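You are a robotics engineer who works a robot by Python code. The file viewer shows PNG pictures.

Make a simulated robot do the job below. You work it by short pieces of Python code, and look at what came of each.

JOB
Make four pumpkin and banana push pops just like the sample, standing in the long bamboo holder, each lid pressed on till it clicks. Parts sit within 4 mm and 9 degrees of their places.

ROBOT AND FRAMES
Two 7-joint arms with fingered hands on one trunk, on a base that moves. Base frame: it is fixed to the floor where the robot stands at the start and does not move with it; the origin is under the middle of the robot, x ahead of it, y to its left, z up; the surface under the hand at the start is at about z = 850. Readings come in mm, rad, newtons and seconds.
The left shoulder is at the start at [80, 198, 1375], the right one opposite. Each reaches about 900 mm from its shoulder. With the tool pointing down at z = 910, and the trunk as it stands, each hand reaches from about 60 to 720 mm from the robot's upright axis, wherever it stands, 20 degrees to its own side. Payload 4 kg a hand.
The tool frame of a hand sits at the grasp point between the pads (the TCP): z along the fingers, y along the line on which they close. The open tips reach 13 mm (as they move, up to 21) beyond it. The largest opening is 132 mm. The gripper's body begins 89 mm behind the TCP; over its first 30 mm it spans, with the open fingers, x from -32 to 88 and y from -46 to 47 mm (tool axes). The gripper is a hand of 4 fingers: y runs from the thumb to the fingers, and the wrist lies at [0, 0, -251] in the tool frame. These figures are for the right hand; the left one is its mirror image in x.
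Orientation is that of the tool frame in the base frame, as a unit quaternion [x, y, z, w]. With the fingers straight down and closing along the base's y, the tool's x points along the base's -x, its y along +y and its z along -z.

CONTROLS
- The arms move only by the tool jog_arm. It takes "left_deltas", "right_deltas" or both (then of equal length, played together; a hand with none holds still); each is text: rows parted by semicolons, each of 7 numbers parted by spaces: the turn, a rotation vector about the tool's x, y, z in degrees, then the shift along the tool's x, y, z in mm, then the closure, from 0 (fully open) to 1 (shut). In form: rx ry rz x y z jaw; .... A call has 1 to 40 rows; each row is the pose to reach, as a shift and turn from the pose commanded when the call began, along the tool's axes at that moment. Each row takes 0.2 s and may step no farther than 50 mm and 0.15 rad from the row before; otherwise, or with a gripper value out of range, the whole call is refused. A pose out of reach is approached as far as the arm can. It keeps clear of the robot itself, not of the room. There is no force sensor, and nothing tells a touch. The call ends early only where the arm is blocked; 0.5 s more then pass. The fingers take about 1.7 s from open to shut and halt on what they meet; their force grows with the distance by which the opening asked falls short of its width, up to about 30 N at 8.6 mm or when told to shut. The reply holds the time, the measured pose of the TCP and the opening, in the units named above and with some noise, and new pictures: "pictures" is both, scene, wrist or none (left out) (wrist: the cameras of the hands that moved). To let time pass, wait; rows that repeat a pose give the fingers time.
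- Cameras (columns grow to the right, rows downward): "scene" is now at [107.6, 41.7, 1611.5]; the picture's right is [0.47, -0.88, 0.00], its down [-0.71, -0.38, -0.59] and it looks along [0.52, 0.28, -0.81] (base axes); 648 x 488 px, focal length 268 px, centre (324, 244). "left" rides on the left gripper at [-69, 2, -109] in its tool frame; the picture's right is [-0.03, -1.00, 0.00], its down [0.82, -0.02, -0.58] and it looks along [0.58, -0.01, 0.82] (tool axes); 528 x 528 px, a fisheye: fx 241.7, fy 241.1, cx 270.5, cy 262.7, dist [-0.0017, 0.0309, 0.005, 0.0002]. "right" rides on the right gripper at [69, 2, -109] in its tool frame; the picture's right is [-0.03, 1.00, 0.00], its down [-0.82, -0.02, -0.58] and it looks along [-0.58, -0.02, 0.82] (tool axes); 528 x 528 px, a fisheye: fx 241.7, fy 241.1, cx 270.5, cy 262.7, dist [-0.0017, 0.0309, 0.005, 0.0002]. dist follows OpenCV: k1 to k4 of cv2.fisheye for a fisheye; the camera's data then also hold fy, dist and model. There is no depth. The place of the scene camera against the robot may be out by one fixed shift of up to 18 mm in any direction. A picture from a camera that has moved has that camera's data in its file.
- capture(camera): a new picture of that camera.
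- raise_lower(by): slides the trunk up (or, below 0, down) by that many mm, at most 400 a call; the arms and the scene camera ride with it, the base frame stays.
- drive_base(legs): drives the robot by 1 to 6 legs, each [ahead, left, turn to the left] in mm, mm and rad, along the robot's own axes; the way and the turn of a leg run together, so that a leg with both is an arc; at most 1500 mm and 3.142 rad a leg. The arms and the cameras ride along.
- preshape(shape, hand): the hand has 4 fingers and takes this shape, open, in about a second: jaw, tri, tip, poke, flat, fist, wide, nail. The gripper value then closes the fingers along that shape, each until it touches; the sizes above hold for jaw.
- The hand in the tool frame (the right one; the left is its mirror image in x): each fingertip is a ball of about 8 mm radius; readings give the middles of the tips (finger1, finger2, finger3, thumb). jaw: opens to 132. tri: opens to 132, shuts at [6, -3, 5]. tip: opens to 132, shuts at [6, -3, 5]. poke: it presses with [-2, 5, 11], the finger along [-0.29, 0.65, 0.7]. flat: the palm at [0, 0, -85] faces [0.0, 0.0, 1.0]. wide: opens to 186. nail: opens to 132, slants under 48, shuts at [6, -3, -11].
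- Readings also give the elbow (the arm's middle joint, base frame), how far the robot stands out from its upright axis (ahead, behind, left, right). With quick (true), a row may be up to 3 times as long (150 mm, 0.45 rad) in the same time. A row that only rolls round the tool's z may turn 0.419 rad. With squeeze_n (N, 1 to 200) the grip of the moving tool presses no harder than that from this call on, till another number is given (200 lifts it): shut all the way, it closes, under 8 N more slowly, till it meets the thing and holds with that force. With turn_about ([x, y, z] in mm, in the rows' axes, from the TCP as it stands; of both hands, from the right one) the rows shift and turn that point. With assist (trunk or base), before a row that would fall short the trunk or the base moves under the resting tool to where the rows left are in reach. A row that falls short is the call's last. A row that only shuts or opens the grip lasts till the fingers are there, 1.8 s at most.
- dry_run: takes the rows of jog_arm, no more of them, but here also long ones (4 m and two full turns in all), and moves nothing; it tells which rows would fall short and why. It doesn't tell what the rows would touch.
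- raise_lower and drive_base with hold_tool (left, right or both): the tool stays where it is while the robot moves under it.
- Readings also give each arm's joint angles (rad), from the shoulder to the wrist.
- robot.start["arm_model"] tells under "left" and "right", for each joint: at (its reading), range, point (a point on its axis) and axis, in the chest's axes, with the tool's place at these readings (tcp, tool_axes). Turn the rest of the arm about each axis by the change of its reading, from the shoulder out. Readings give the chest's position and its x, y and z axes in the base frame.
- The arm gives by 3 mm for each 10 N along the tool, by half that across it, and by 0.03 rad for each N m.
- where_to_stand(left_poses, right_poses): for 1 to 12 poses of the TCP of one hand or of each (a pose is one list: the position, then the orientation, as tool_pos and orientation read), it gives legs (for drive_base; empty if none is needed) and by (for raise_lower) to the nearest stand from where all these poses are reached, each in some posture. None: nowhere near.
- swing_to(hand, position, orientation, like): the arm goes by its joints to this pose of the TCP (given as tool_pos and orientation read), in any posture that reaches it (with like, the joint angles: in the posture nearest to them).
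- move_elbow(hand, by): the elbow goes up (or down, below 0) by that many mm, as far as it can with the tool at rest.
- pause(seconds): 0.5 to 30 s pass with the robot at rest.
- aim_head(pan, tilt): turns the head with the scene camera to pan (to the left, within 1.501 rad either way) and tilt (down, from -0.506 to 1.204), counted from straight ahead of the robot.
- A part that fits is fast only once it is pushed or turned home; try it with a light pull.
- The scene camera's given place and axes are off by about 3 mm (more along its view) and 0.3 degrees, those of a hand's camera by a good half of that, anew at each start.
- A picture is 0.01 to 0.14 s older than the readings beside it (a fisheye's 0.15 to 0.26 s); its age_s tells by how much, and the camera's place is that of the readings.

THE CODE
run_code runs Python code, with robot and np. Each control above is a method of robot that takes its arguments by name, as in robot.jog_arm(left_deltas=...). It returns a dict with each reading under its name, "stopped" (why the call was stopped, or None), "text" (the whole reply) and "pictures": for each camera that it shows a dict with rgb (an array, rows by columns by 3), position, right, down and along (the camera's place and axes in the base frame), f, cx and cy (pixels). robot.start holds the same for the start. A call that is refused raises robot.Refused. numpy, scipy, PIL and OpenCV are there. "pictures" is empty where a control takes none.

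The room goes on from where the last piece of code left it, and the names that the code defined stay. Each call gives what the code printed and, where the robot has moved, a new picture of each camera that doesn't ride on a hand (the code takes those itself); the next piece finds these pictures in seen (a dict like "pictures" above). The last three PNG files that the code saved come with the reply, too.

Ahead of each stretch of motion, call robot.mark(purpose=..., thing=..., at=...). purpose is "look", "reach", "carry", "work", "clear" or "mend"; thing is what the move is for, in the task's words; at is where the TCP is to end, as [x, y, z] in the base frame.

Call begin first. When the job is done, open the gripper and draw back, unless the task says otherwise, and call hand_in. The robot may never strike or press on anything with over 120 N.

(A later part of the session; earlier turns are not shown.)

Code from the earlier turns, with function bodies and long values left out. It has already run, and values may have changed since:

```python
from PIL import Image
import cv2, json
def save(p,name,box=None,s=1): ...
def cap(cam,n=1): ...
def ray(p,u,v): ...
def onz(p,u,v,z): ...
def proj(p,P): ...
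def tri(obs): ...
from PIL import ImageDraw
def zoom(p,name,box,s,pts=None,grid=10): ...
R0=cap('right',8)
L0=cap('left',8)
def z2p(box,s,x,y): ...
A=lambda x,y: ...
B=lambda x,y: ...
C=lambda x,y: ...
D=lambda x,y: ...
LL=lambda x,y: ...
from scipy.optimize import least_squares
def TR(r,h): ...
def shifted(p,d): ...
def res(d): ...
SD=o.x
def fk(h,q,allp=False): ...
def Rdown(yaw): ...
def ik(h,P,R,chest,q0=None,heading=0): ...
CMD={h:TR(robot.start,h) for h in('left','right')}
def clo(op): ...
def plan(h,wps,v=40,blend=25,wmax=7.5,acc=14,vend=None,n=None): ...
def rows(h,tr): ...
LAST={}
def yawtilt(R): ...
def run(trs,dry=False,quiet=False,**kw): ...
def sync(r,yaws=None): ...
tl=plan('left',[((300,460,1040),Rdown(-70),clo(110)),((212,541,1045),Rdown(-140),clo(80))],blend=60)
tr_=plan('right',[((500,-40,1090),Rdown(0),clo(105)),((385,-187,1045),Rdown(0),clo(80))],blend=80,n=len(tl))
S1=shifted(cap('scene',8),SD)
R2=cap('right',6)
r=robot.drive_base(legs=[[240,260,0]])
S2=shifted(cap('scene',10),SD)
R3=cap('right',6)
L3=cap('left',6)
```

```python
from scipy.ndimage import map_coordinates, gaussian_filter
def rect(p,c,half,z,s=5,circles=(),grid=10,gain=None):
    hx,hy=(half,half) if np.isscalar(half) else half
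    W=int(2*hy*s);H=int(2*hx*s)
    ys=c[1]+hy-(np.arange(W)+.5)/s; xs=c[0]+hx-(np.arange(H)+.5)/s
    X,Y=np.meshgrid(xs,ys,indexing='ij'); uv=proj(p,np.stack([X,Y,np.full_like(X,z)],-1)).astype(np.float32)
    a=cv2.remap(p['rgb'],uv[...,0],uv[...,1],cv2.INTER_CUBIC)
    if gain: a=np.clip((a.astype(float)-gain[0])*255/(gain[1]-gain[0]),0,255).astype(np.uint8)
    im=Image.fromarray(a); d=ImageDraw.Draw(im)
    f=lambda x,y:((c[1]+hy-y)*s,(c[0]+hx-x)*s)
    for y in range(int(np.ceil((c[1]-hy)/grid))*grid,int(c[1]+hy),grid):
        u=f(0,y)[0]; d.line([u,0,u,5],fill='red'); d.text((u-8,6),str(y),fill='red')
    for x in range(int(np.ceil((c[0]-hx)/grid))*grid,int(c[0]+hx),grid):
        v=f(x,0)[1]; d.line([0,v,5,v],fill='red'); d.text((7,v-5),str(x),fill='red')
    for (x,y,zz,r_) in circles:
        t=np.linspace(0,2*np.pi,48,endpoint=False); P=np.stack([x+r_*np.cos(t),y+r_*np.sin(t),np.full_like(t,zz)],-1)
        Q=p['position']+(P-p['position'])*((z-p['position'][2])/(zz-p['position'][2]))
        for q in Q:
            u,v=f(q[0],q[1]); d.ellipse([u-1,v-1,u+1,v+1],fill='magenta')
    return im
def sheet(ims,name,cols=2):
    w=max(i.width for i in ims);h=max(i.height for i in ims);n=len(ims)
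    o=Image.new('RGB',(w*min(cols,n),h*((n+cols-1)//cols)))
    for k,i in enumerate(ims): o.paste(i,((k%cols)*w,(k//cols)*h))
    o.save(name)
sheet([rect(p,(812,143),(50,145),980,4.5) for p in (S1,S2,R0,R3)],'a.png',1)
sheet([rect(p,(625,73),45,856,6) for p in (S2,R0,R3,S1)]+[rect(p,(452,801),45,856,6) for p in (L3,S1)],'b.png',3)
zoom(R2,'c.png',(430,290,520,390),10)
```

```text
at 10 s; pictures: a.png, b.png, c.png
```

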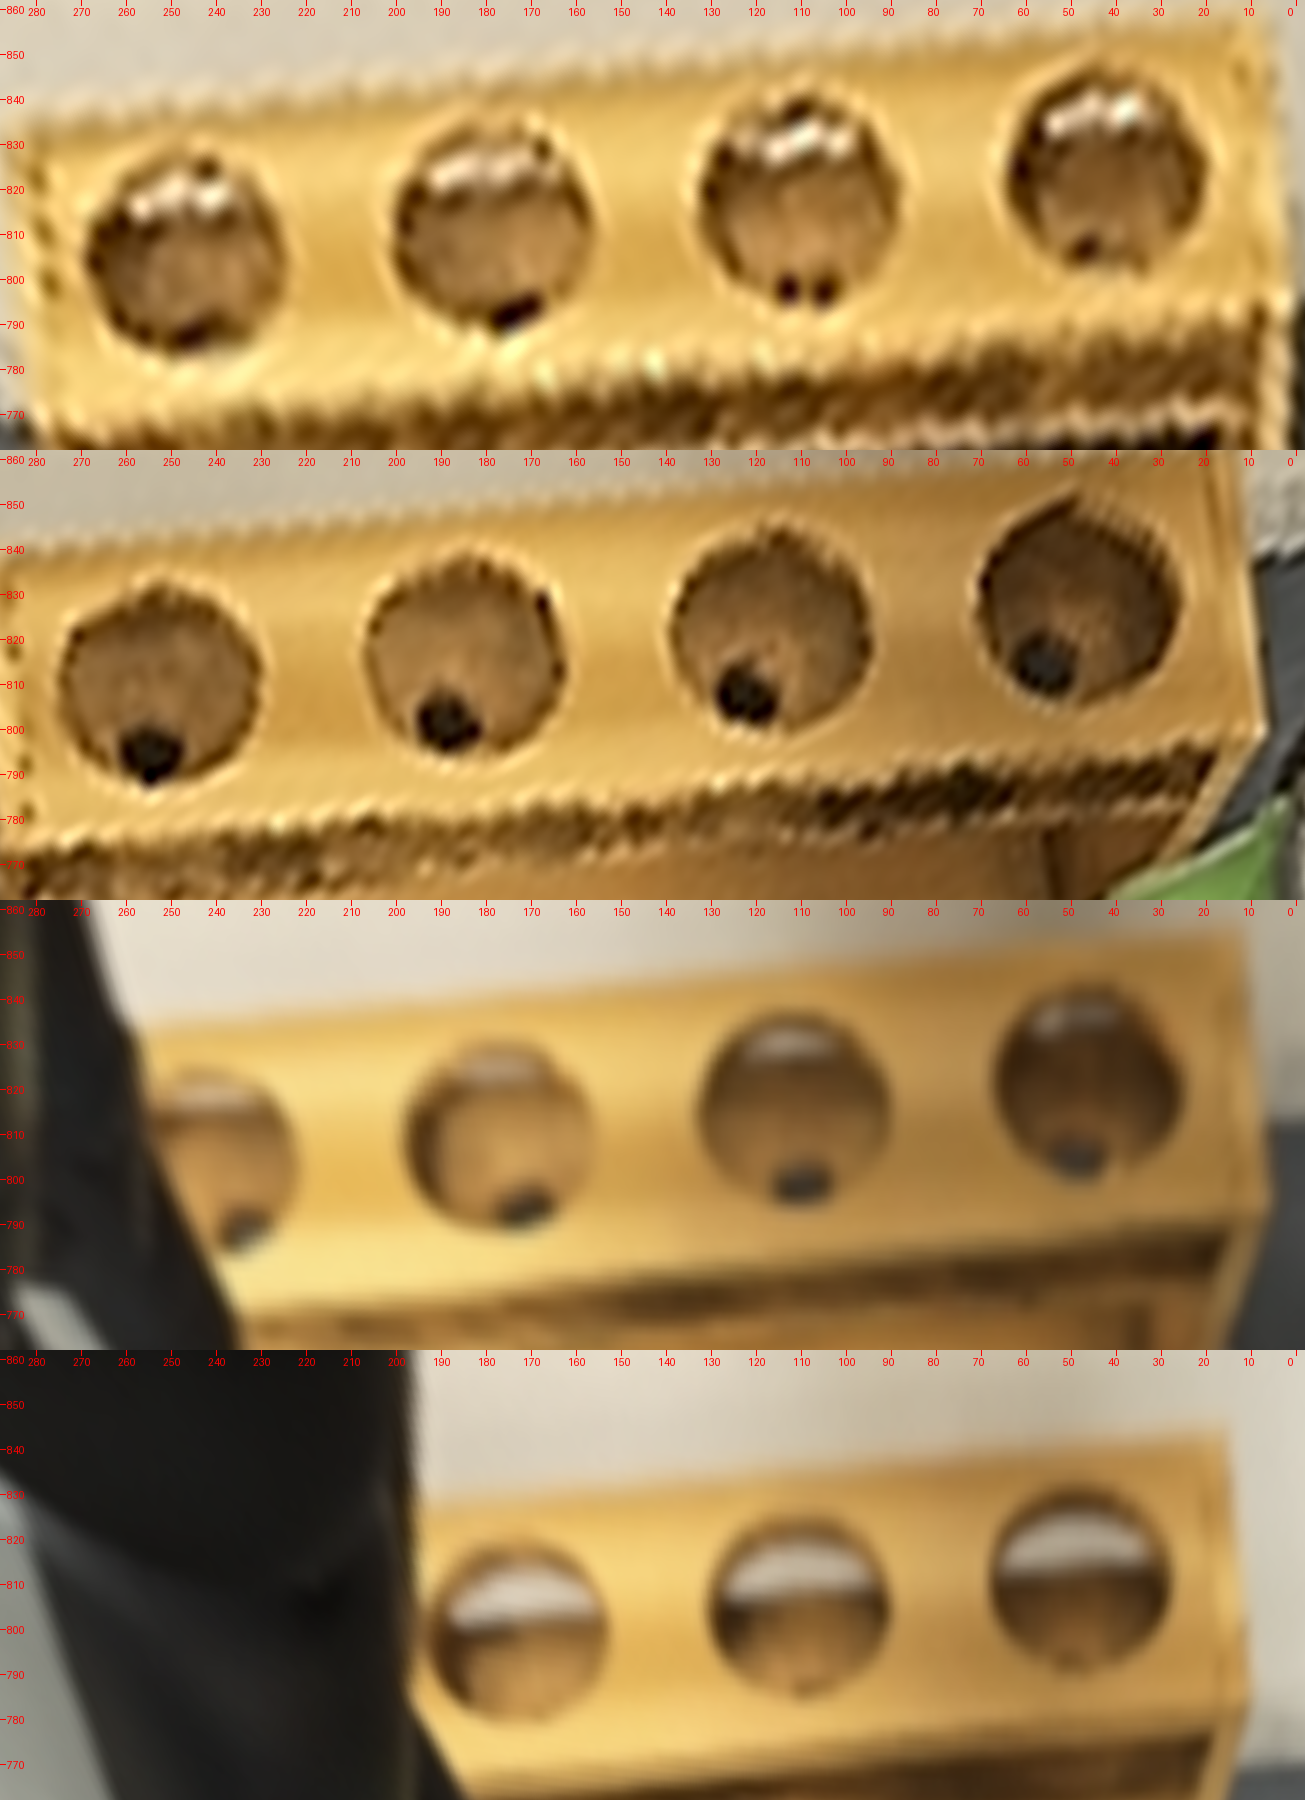

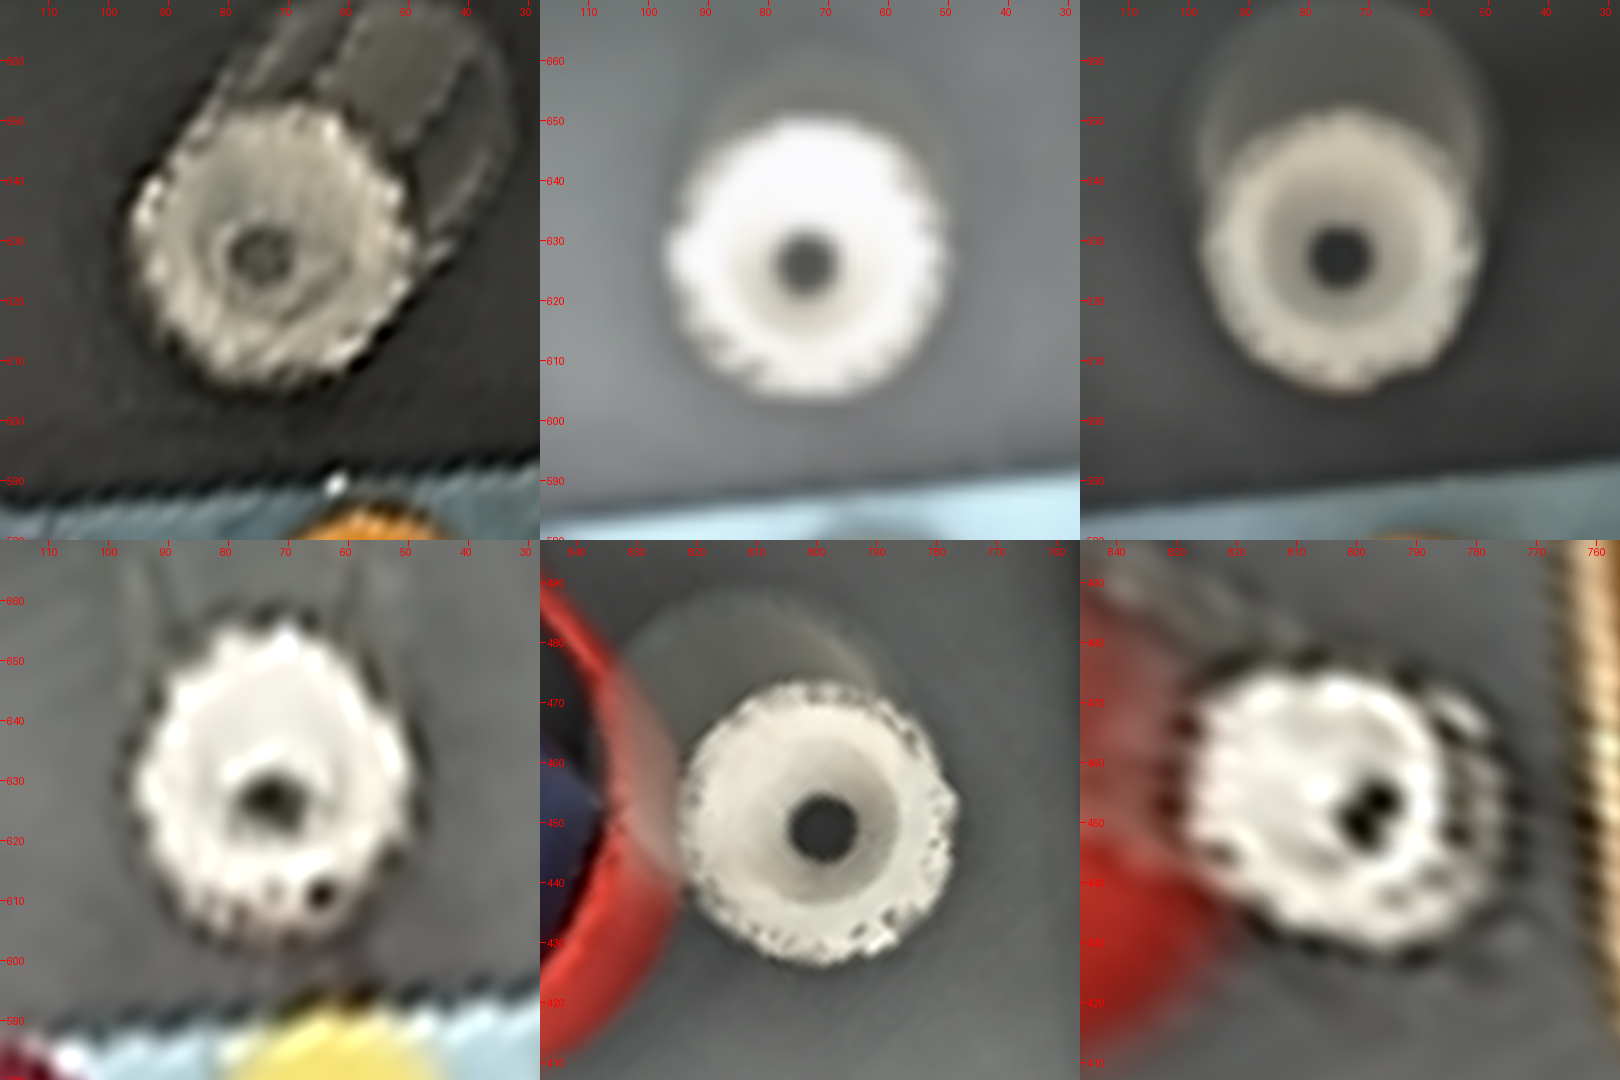

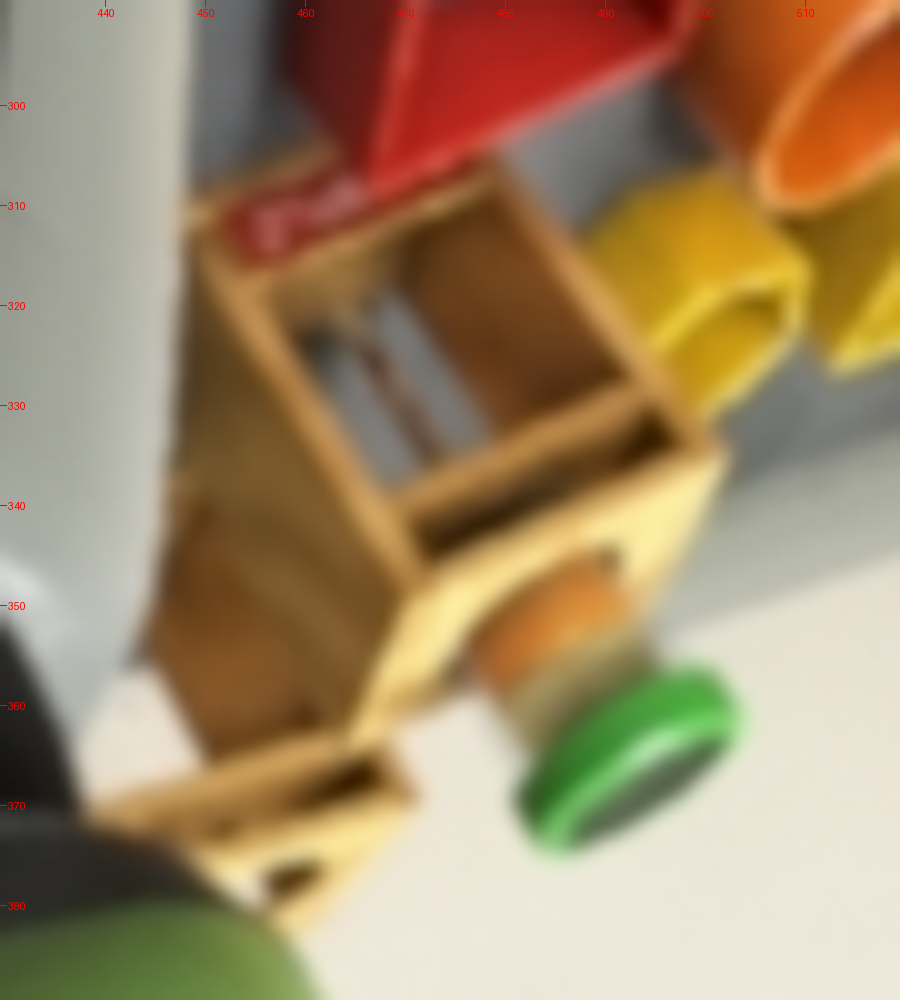

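```python
R3=cap('right',12); L3=cap('left',12)
print(R3['position'],L3['position'])
sheet([rect(R3,(627,74.5),45,915,7,gain=(40,160)),rect(S2,(627,74.5),45,915,7,gain=(20,140)),rect(L3,(449,799),45,915,7,gain=(50,190)),rect(S1,(626,73),45,915,7,gain=(70,170))],'a.png',2)
sheet([rect(p,(812,143),(50,145),970,4.5) for p in (S2,R0,R3)],'b.png',1)
sheet([rect(L3,(700,900),60,892,6),rect(S2,(700,900),60,892,6),rect(L3,(630,700),70,892,5),rect(S2,(630,700),70,892,5)],'c.png',2)
```

```text
[ 557.3   72.9 1153.9] [ 399.   753.6 1154. ]
at 10 s; pictures: a.png, b.png, c.png
```

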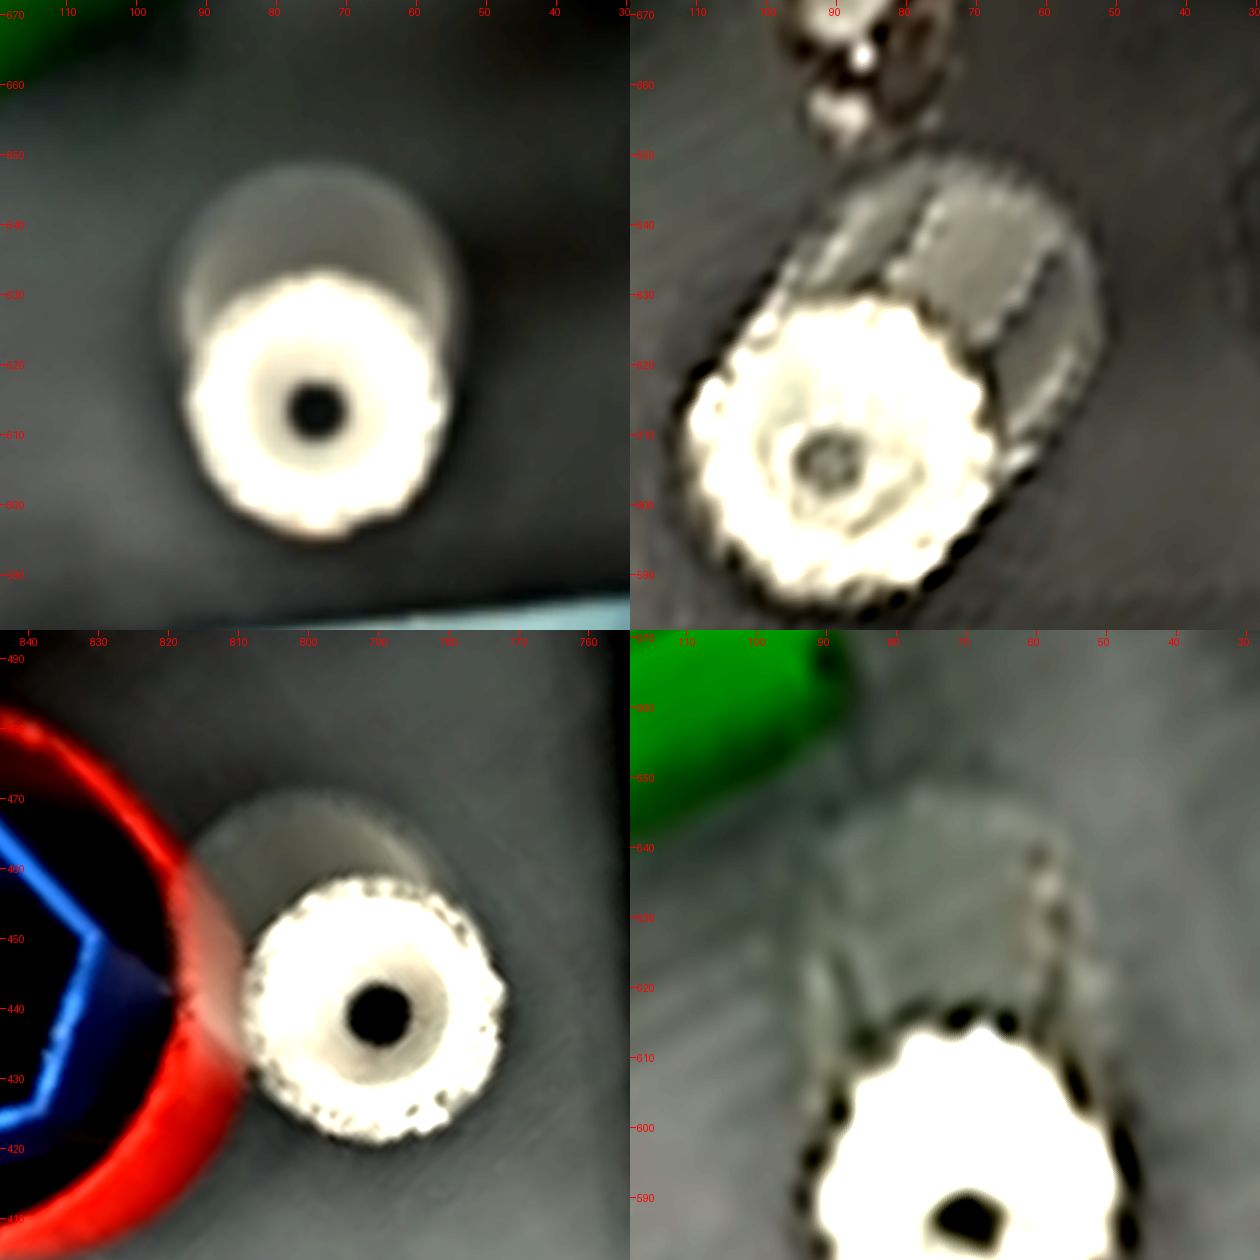

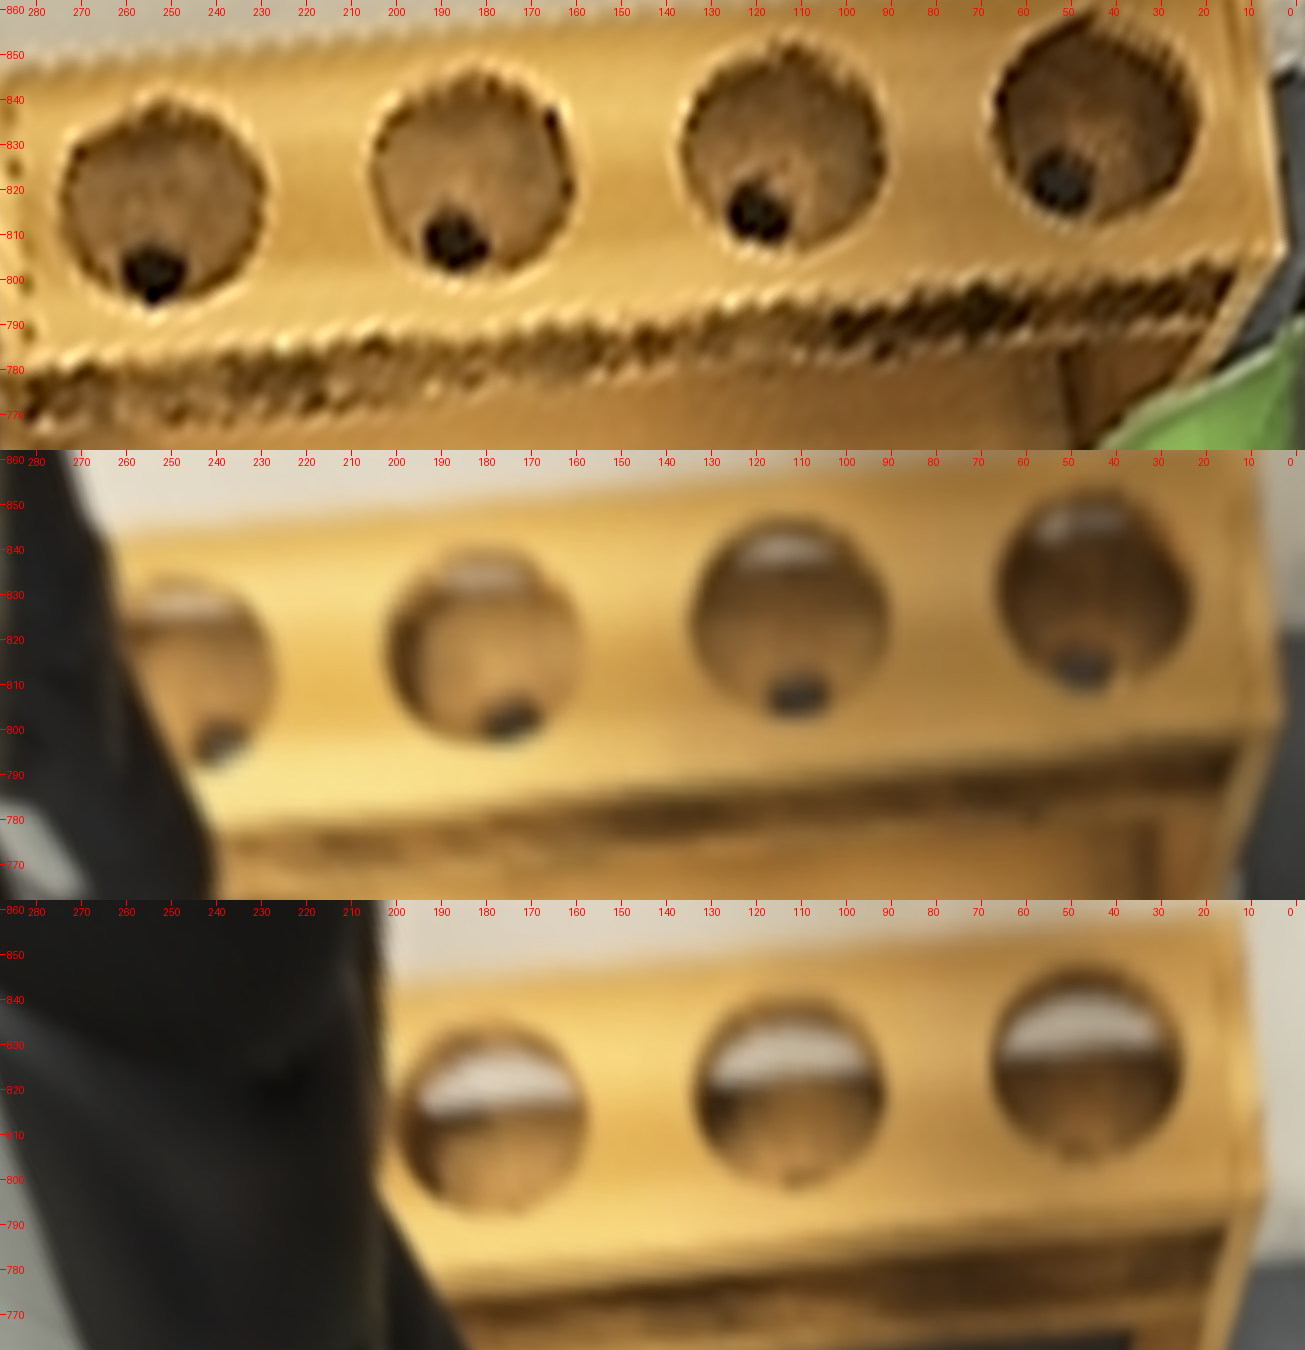

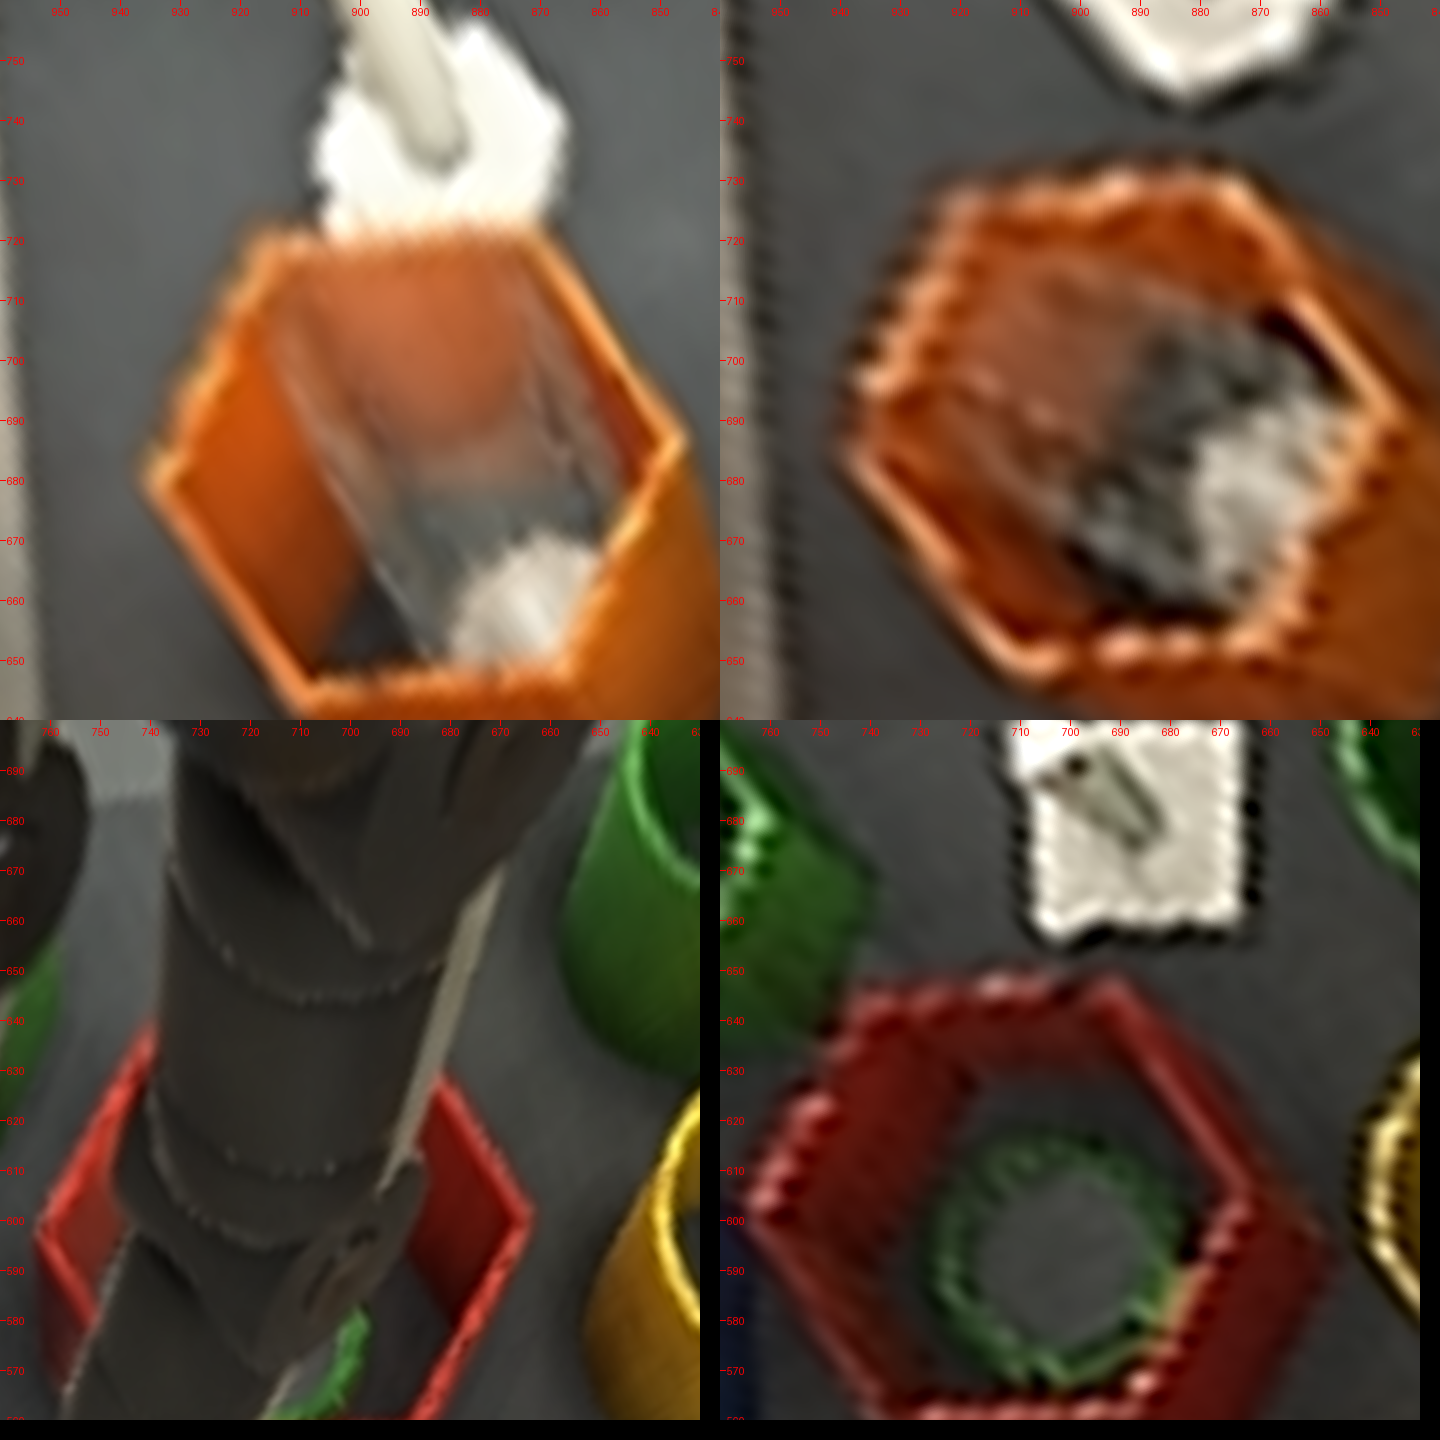

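```python
MOUNT={}
for h,p in (('left',L0),('right',R0)):
    pass
ps=[robot.capture(camera='right')['pictures']['right'] for i in range(10)]
print(np.std([p['position'] for p in ps],0),np.std([p['along'] for p in ps],0)*1000)
def cap(cam,n=8):
    ps=[robot.capture(camera=cam)['pictures'][cam] for i in range(n)]
    p=dict(ps[-1]); p['rgb']=np.mean([q['rgb'].astype(float) for q in ps],0).round().astype(np.uint8)
    for k in('position','right','down','along'): p[k]=np.mean([q[k] for q in ps],0)
    p['cam']=cam
    if cam=='scene': p['position']=p['position']+SD
    return p
def feat(p,kind):
    a=p['rgb'].astype(float); r,g,b=a[...,0],a[...,1],a[...,2]
    return {'lum':a.mean(-1),'green':g-(r+b)/2,'yb':(r+g)/2-b,'rb':r-b,'red':r,'blue':b,'g':g,'rg':r-g}[kind]
def edges(p,c,kind,sign,w=3,ang=None,n=72,thr=2,F=None):
    x,y,z,r=c; F=feat(p,kind) if F is None else F; out=[]
    s=np.arange(-w,w+.01,.1)
    for t in np.linspace(0,360,n,endpoint=False):
        if ang is not None and not any((t-a)%360<=(b-a) for a,b in ang): continue
        u=np.array([np.cos(np.radians(t)),np.sin(np.radians(t)),0])
        uv=proj(p,np.array([x,y,z])+(r+s)[:,None]*u)
        f=map_coordinates(F,[uv[:,1],uv[:,0]],order=1)
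        pxmm=np.linalg.norm(uv[-1]-uv[0])/(2*w)
        g=np.gradient(gaussian_filter(f,max(.6/pxmm/.1,1),mode='nearest'))*10/pxmm
        g=np.abs(g) if sign==0 else g*sign
        i=np.argmax(g)
        if 2<i<len(s)-3 and g[i]>thr: out.append(uv[i])
    return np.array(out)
def fitc(views,c,kind='lum',sign=0,w=3,ang=None,free='xyr',it=2,thr=2,pr=True):
    c=np.array(c,float); idx=['xyzr'.index(k) for k in free]
    if isinstance(views,dict): views=[views]
    for k in range(it):
        obs=[]
        for j,p in enumerate(views):
            a=ang[j] if (ang is not None and isinstance(ang,dict) and j in ang) else (None if isinstance(ang,dict) else ang)
            e=edges(p,c,kind,sign,w if k==0 else max(w*.6,1.5),a,thr=thr)
            if len(e): obs.append((p['position'],np.array([ray(p,*q) for q in e])))
        def f(v):
            cc=c.copy();cc[idx]=v;o=[]
            for P,d in obs:
                Q=P+d*((cc[2]-P[2])/d[:,2:3]); o.append(np.hypot(Q[:,0]-cc[0],Q[:,1]-cc[1])-cc[3])
            return np.concatenate(o)
        o=least_squares(f,c[idx],loss='cauchy',f_scale=.35); c[idx]=o.x
    if pr: print('fit',c,'n',len(o.fun),'mad %.2f'%np.median(np.abs(o.fun)))
    return c
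R3=cap('right',10);L3=cap('left',10);S2=cap('scene',10)
for c in [(841,45,960,22.5),(835,113,960,22.5),(829,181,960,22.5)]:
    fitc([R0],c,'red',1);fitc([R3],c,'rb',1);fitc([S2],c,'red',1)
    fitc([R0,R3],c,'rb',1,free='xyzr')
fitc([R3],(627,74.6,853,5),'lum',1,w=2); fitc([S2],(627,74.6,853,5),'lum',1,w=2);fitc([R0],(626,74.,853,5),'lum',1,w=2)
fitc([R3],(627.5,74.6,915,21.5),'lum',-1,w=2,ang=[(-100,100)],thr=.5)
fitc([L3],(449,799,853,5),'lum',1,w=2)
fitc([L3],(449,799,915,21.5),'lum',-1,w=2,ang=[(-50,50)],thr=.5)
```

```text
[0. 0. 0.] [0. 0. 0.]
fit [840.47  43.61 960.    22.75] n 72 mad 0.13
fit [839.99  44.94 960.    22.51] n 72 mad 0.06
fit [841.5   42.24 960.    22.22] n 70 mad 0.36
fit [840.09  44.67 959.98  22.42] n 144 mad 0.10
fit [833.99 113.44 960.    22.97] n 72 mad 0.15
fit [833.56 114.11 960.    22.29] n 72 mad 0.11
fit [835.48 111.21 960.    22.99] n 72 mad 0.24
fit [834.32 113.87 959.48  22.51] n 144 mad 0.12
fit [827.45 182.91 960.    22.64] n 72 mad 0.14
fit [827.29 183.13 960.    22.23] n 62 mad 0.18
fit [829.39 181.27 960.    23.11] n 72 mad 0.29
fit [826.56 182.58 960.61  22.24] n 130 mad 0.18
fit [627.6   74.51 853.     5.28] n 72 mad 0.05
fit [628.1   73.75 853.     5.36] n 72 mad 0.13
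fit [626.17  73.66 853.     5.04] n 72 mad 0.04
fit [628.96  74.58 915.    19.94] n 41 mad 0.16
fit [449.36 799.25 853.     5.79] n 72 mad 0.07
fit [451.94 801.05 915.    18.78] n 21 mad 0.08
at 10 s; pictures: none, as the robot has not moved
```

```python
HOLES={4:np.array([840.0,44.9]),3:np.array([833.6,114.1]),2:np.array([827.3,183.3]),1:np.array([820.9,252.5])}
robot.mark(purpose='reach',thing='push pop tubes',at=[628,74.5,909])
tr_=plan('right',[((628.2,74.5,938),Rdown(0),clo(62))])
tl=plan('left',[((450,799.8,938),Rdown(-140),clo(62))])
r=run({'left':tl,'right':tr_})
R4=cap('right');L4=cap('left')
save(R4,'a.png',s=2);save(L4,'b.png',s=2)
for v in ([R4],[R3,R4]): fitc(v,(627.6,74.5,853,5),'lum',1,w=3,free='xyr' if len(v)==1 else 'xyzr')
for v in ([L4],[L3,L4]): fitc(v,(449.4,799.2,853,5),'lum',1,w=3,free='xyr' if len(v)==1 else 'xyzr')
sheet([rect(R4,(628,74.5),35,915,10),rect(L4,(450,800),35,915,10),rect(R4,(628,74.5),35,855,10),rect(L4,(450,800),35,855,10)],'c.png',2)
```

```text
left 6 rows t 11.4 pos [449.7 798.5 938.5] err [-0.3 -1.3  0.5] ypr [-139.87    0.15   -0.07] open 61.9 q [1.211, -0.347, 0.915, 1.309, 0.908, -2.393, -1.178]
right 6 rows t 11.4 pos [626.1  72.6 937. ] err [-2.1 -1.9 -1. ] ypr [ 0.11  0.11 -0.11] open 62.1 q [-0.035, -0.731, 1.229, 1.292, 2.334, 2.248, 0.799]
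fit [627.79  77.09 853.     4.77] n 66 mad 0.61
fit [621.39  74.37 879.88   4.91] n 132 mad 0.15
fit [449.82 798.51 853.     5.8 ] n 72 mad 0.10
fit [449.85 799.21 851.52   5.77] n 144 mad 0.29
at 11 s; pictures: scene, a.png, b.png, c.png
```

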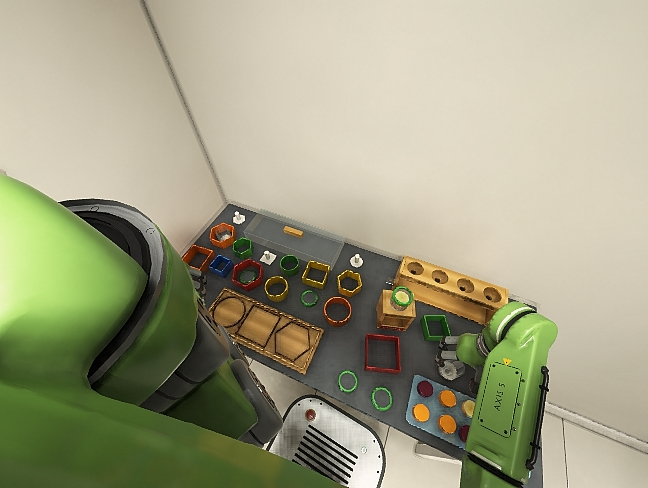

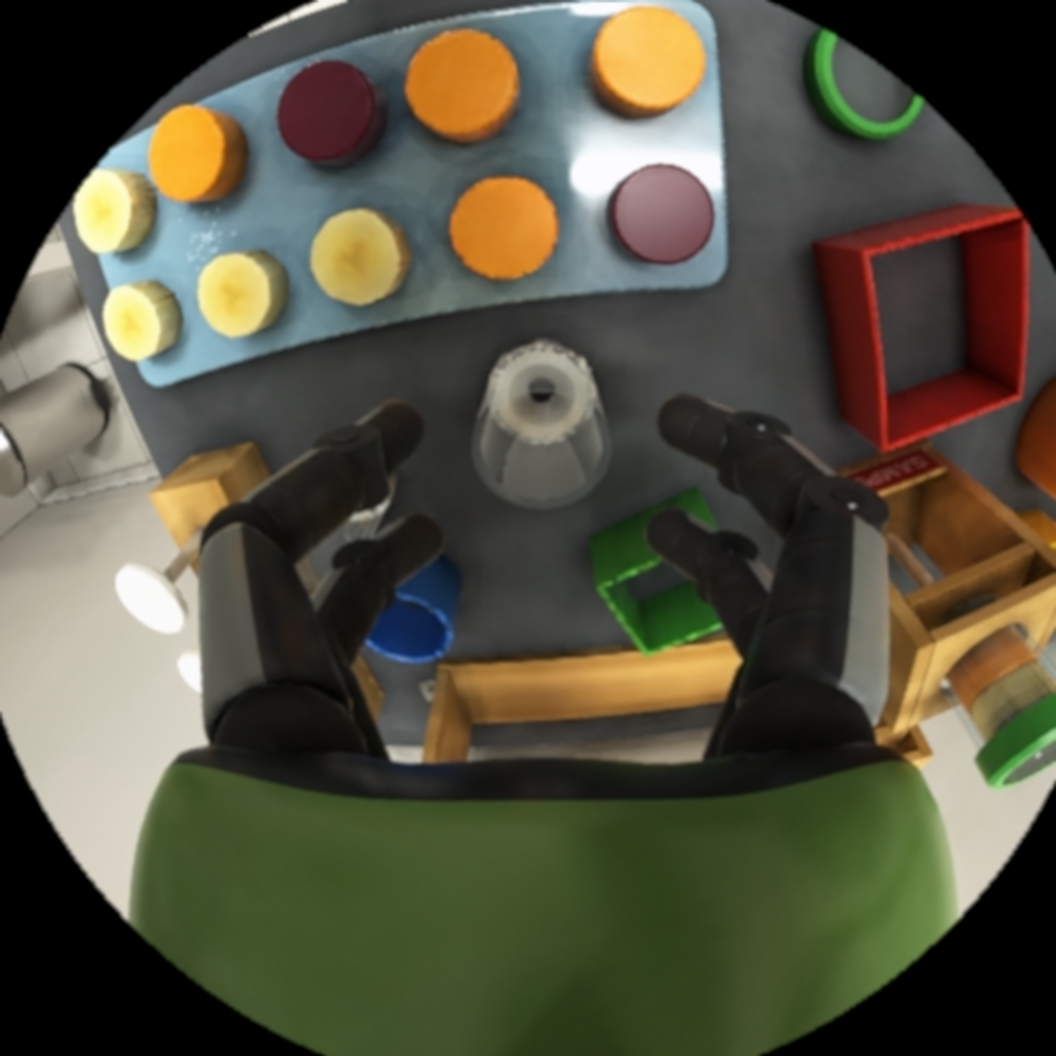

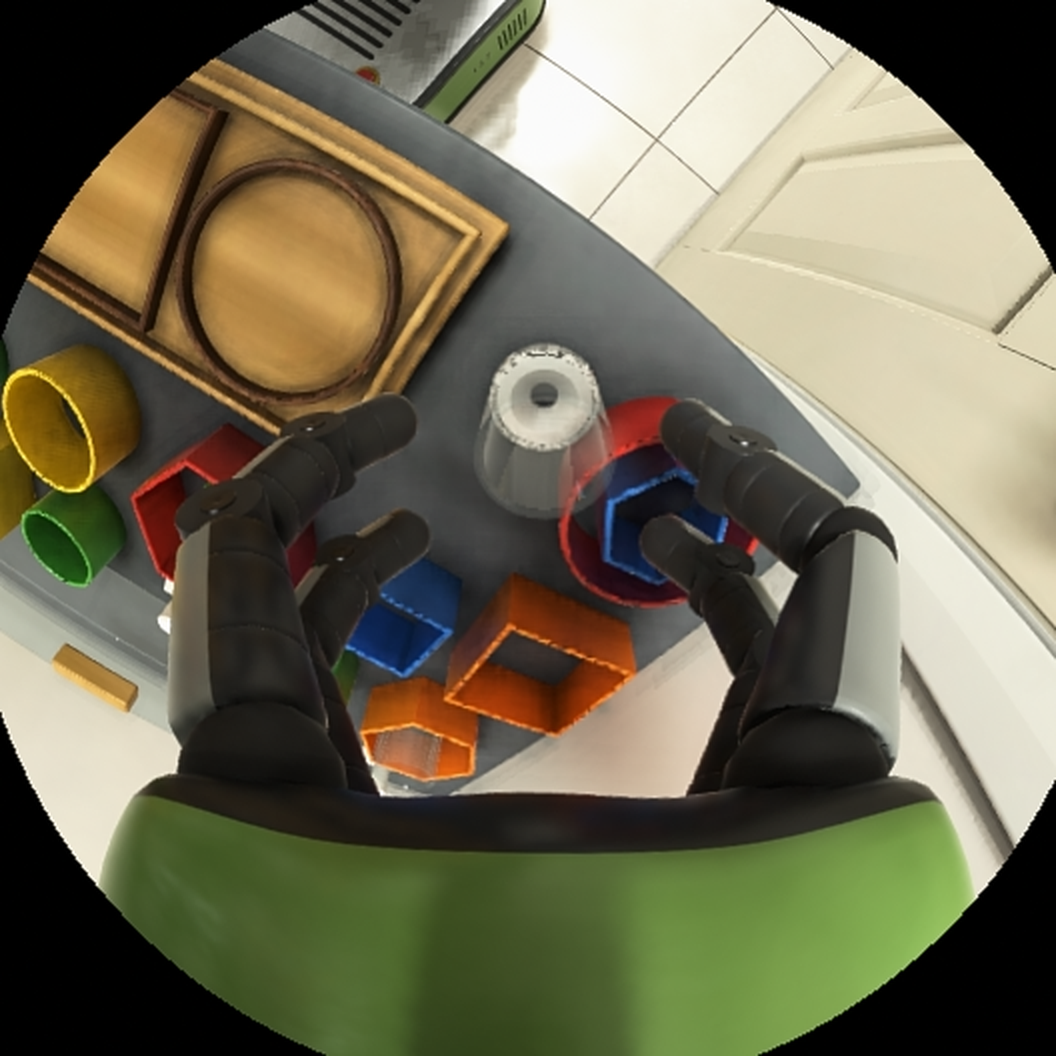

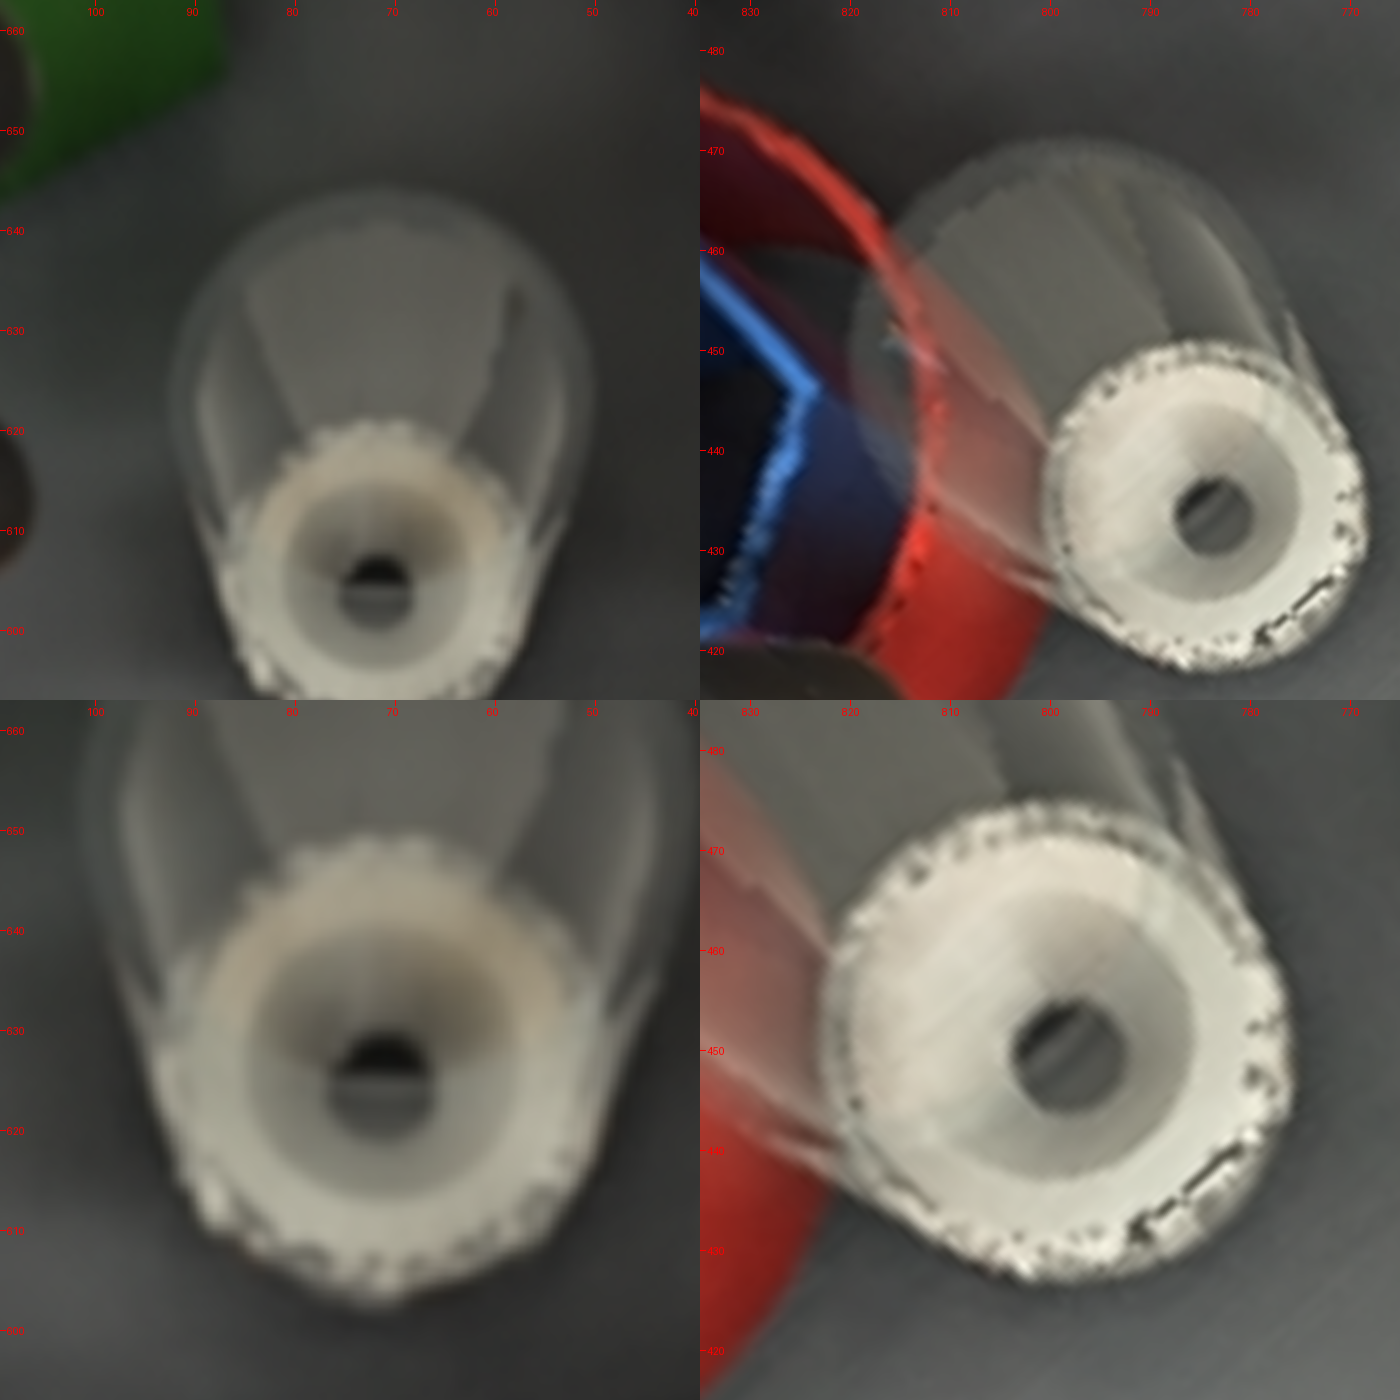

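```python
print(R4['position'],R4['along'],R4['right'])
R4b=cap('right');print(R4b['position'],R4b['along'],R4b['right'])
def toolpose(p):
    h=p['cam']; sx=1 if h=='right' else -1
    return p
print(LAST['text'])
for n,c,k,sg in [('pump1',(566,61,874,18),'rb',-1),('pump2',(517,57,874,18),'rb',-1),('ban1',(566,5,874,18),'rb',-1)]:
    pass
sheet([rect(p,(545,10),(60,145),874,4.5) for p in (R0,R3,R4)],'a.png',1)
print(np.abs(R4b['rgb'].astype(int)-R4['rgb']).mean())
```

```text
[ 558.6   73.  1046.5] [ 0.57 -0.01 -0.82] [ 0.02  1.   -0.  ]
[ 558.6   73.  1046.5] [ 0.57 -0.01 -0.82] [ 0.02  1.   -0.  ]
time_s: 11.4
left_tool_pos: [449.7, 798.5, 938.5]
left_orientation: [0.939, 0.343, 0.001, -0.001]
left_opening: 61.9
left_shape: jaw
left_fingertips: [[-18.1, 39.5, 5.4], [18.0, 38.9, 4.3], [17.9, -38.5, 5.0], [-18.3, -39.6, 5.4]]
left_joint angles: [1.211, -0.347, 0.915, 1.309, 0.908, -2.393, -1.178]
left_elbow: [342.7, 516.6, 1132.0]
right_tool_pos: [626.1, 72.6, 937.0]
right_orientation: [-0.001, 1.0, -0.001, -0.001]
right_opening: 62.1
right_shape: jaw
right_fingertips: [[17.8, 39.1, 5.0], [-17.6, 39.1, 4.5], [-18.2, -39.5, 5.3], [18.1, -39.3, 5.8]]
right_joint angles: [-0.035, -0.731, 1.229, 1.292, 2.334, 2.248, 0.799]
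right_elbow: [319.3, 60.3, 1158.0]
left joints allow a turn about the tool's z of: [1.92, -4.363]
right joints allow a turn about the tool's z of: [2.443, -3.84]
trunk travel left (down, up): [-825.0, 15.0]
robot x, y, heading: [241.8, 263.0, -0.001]
stands out: [447.0, 275.0, 612.0, 275.0]
chest position: [241.1, 258.4, 1413.3]
chest axes: [[1.0, 0.0018, -0.0007], [-0.0018, 1.0, -0.0006], [0.0007, 0.0006, 1.0]]
head pan, tilt: [0.494, 0.942]
2.218781087389042
at 11 s; pictures: a.png
```

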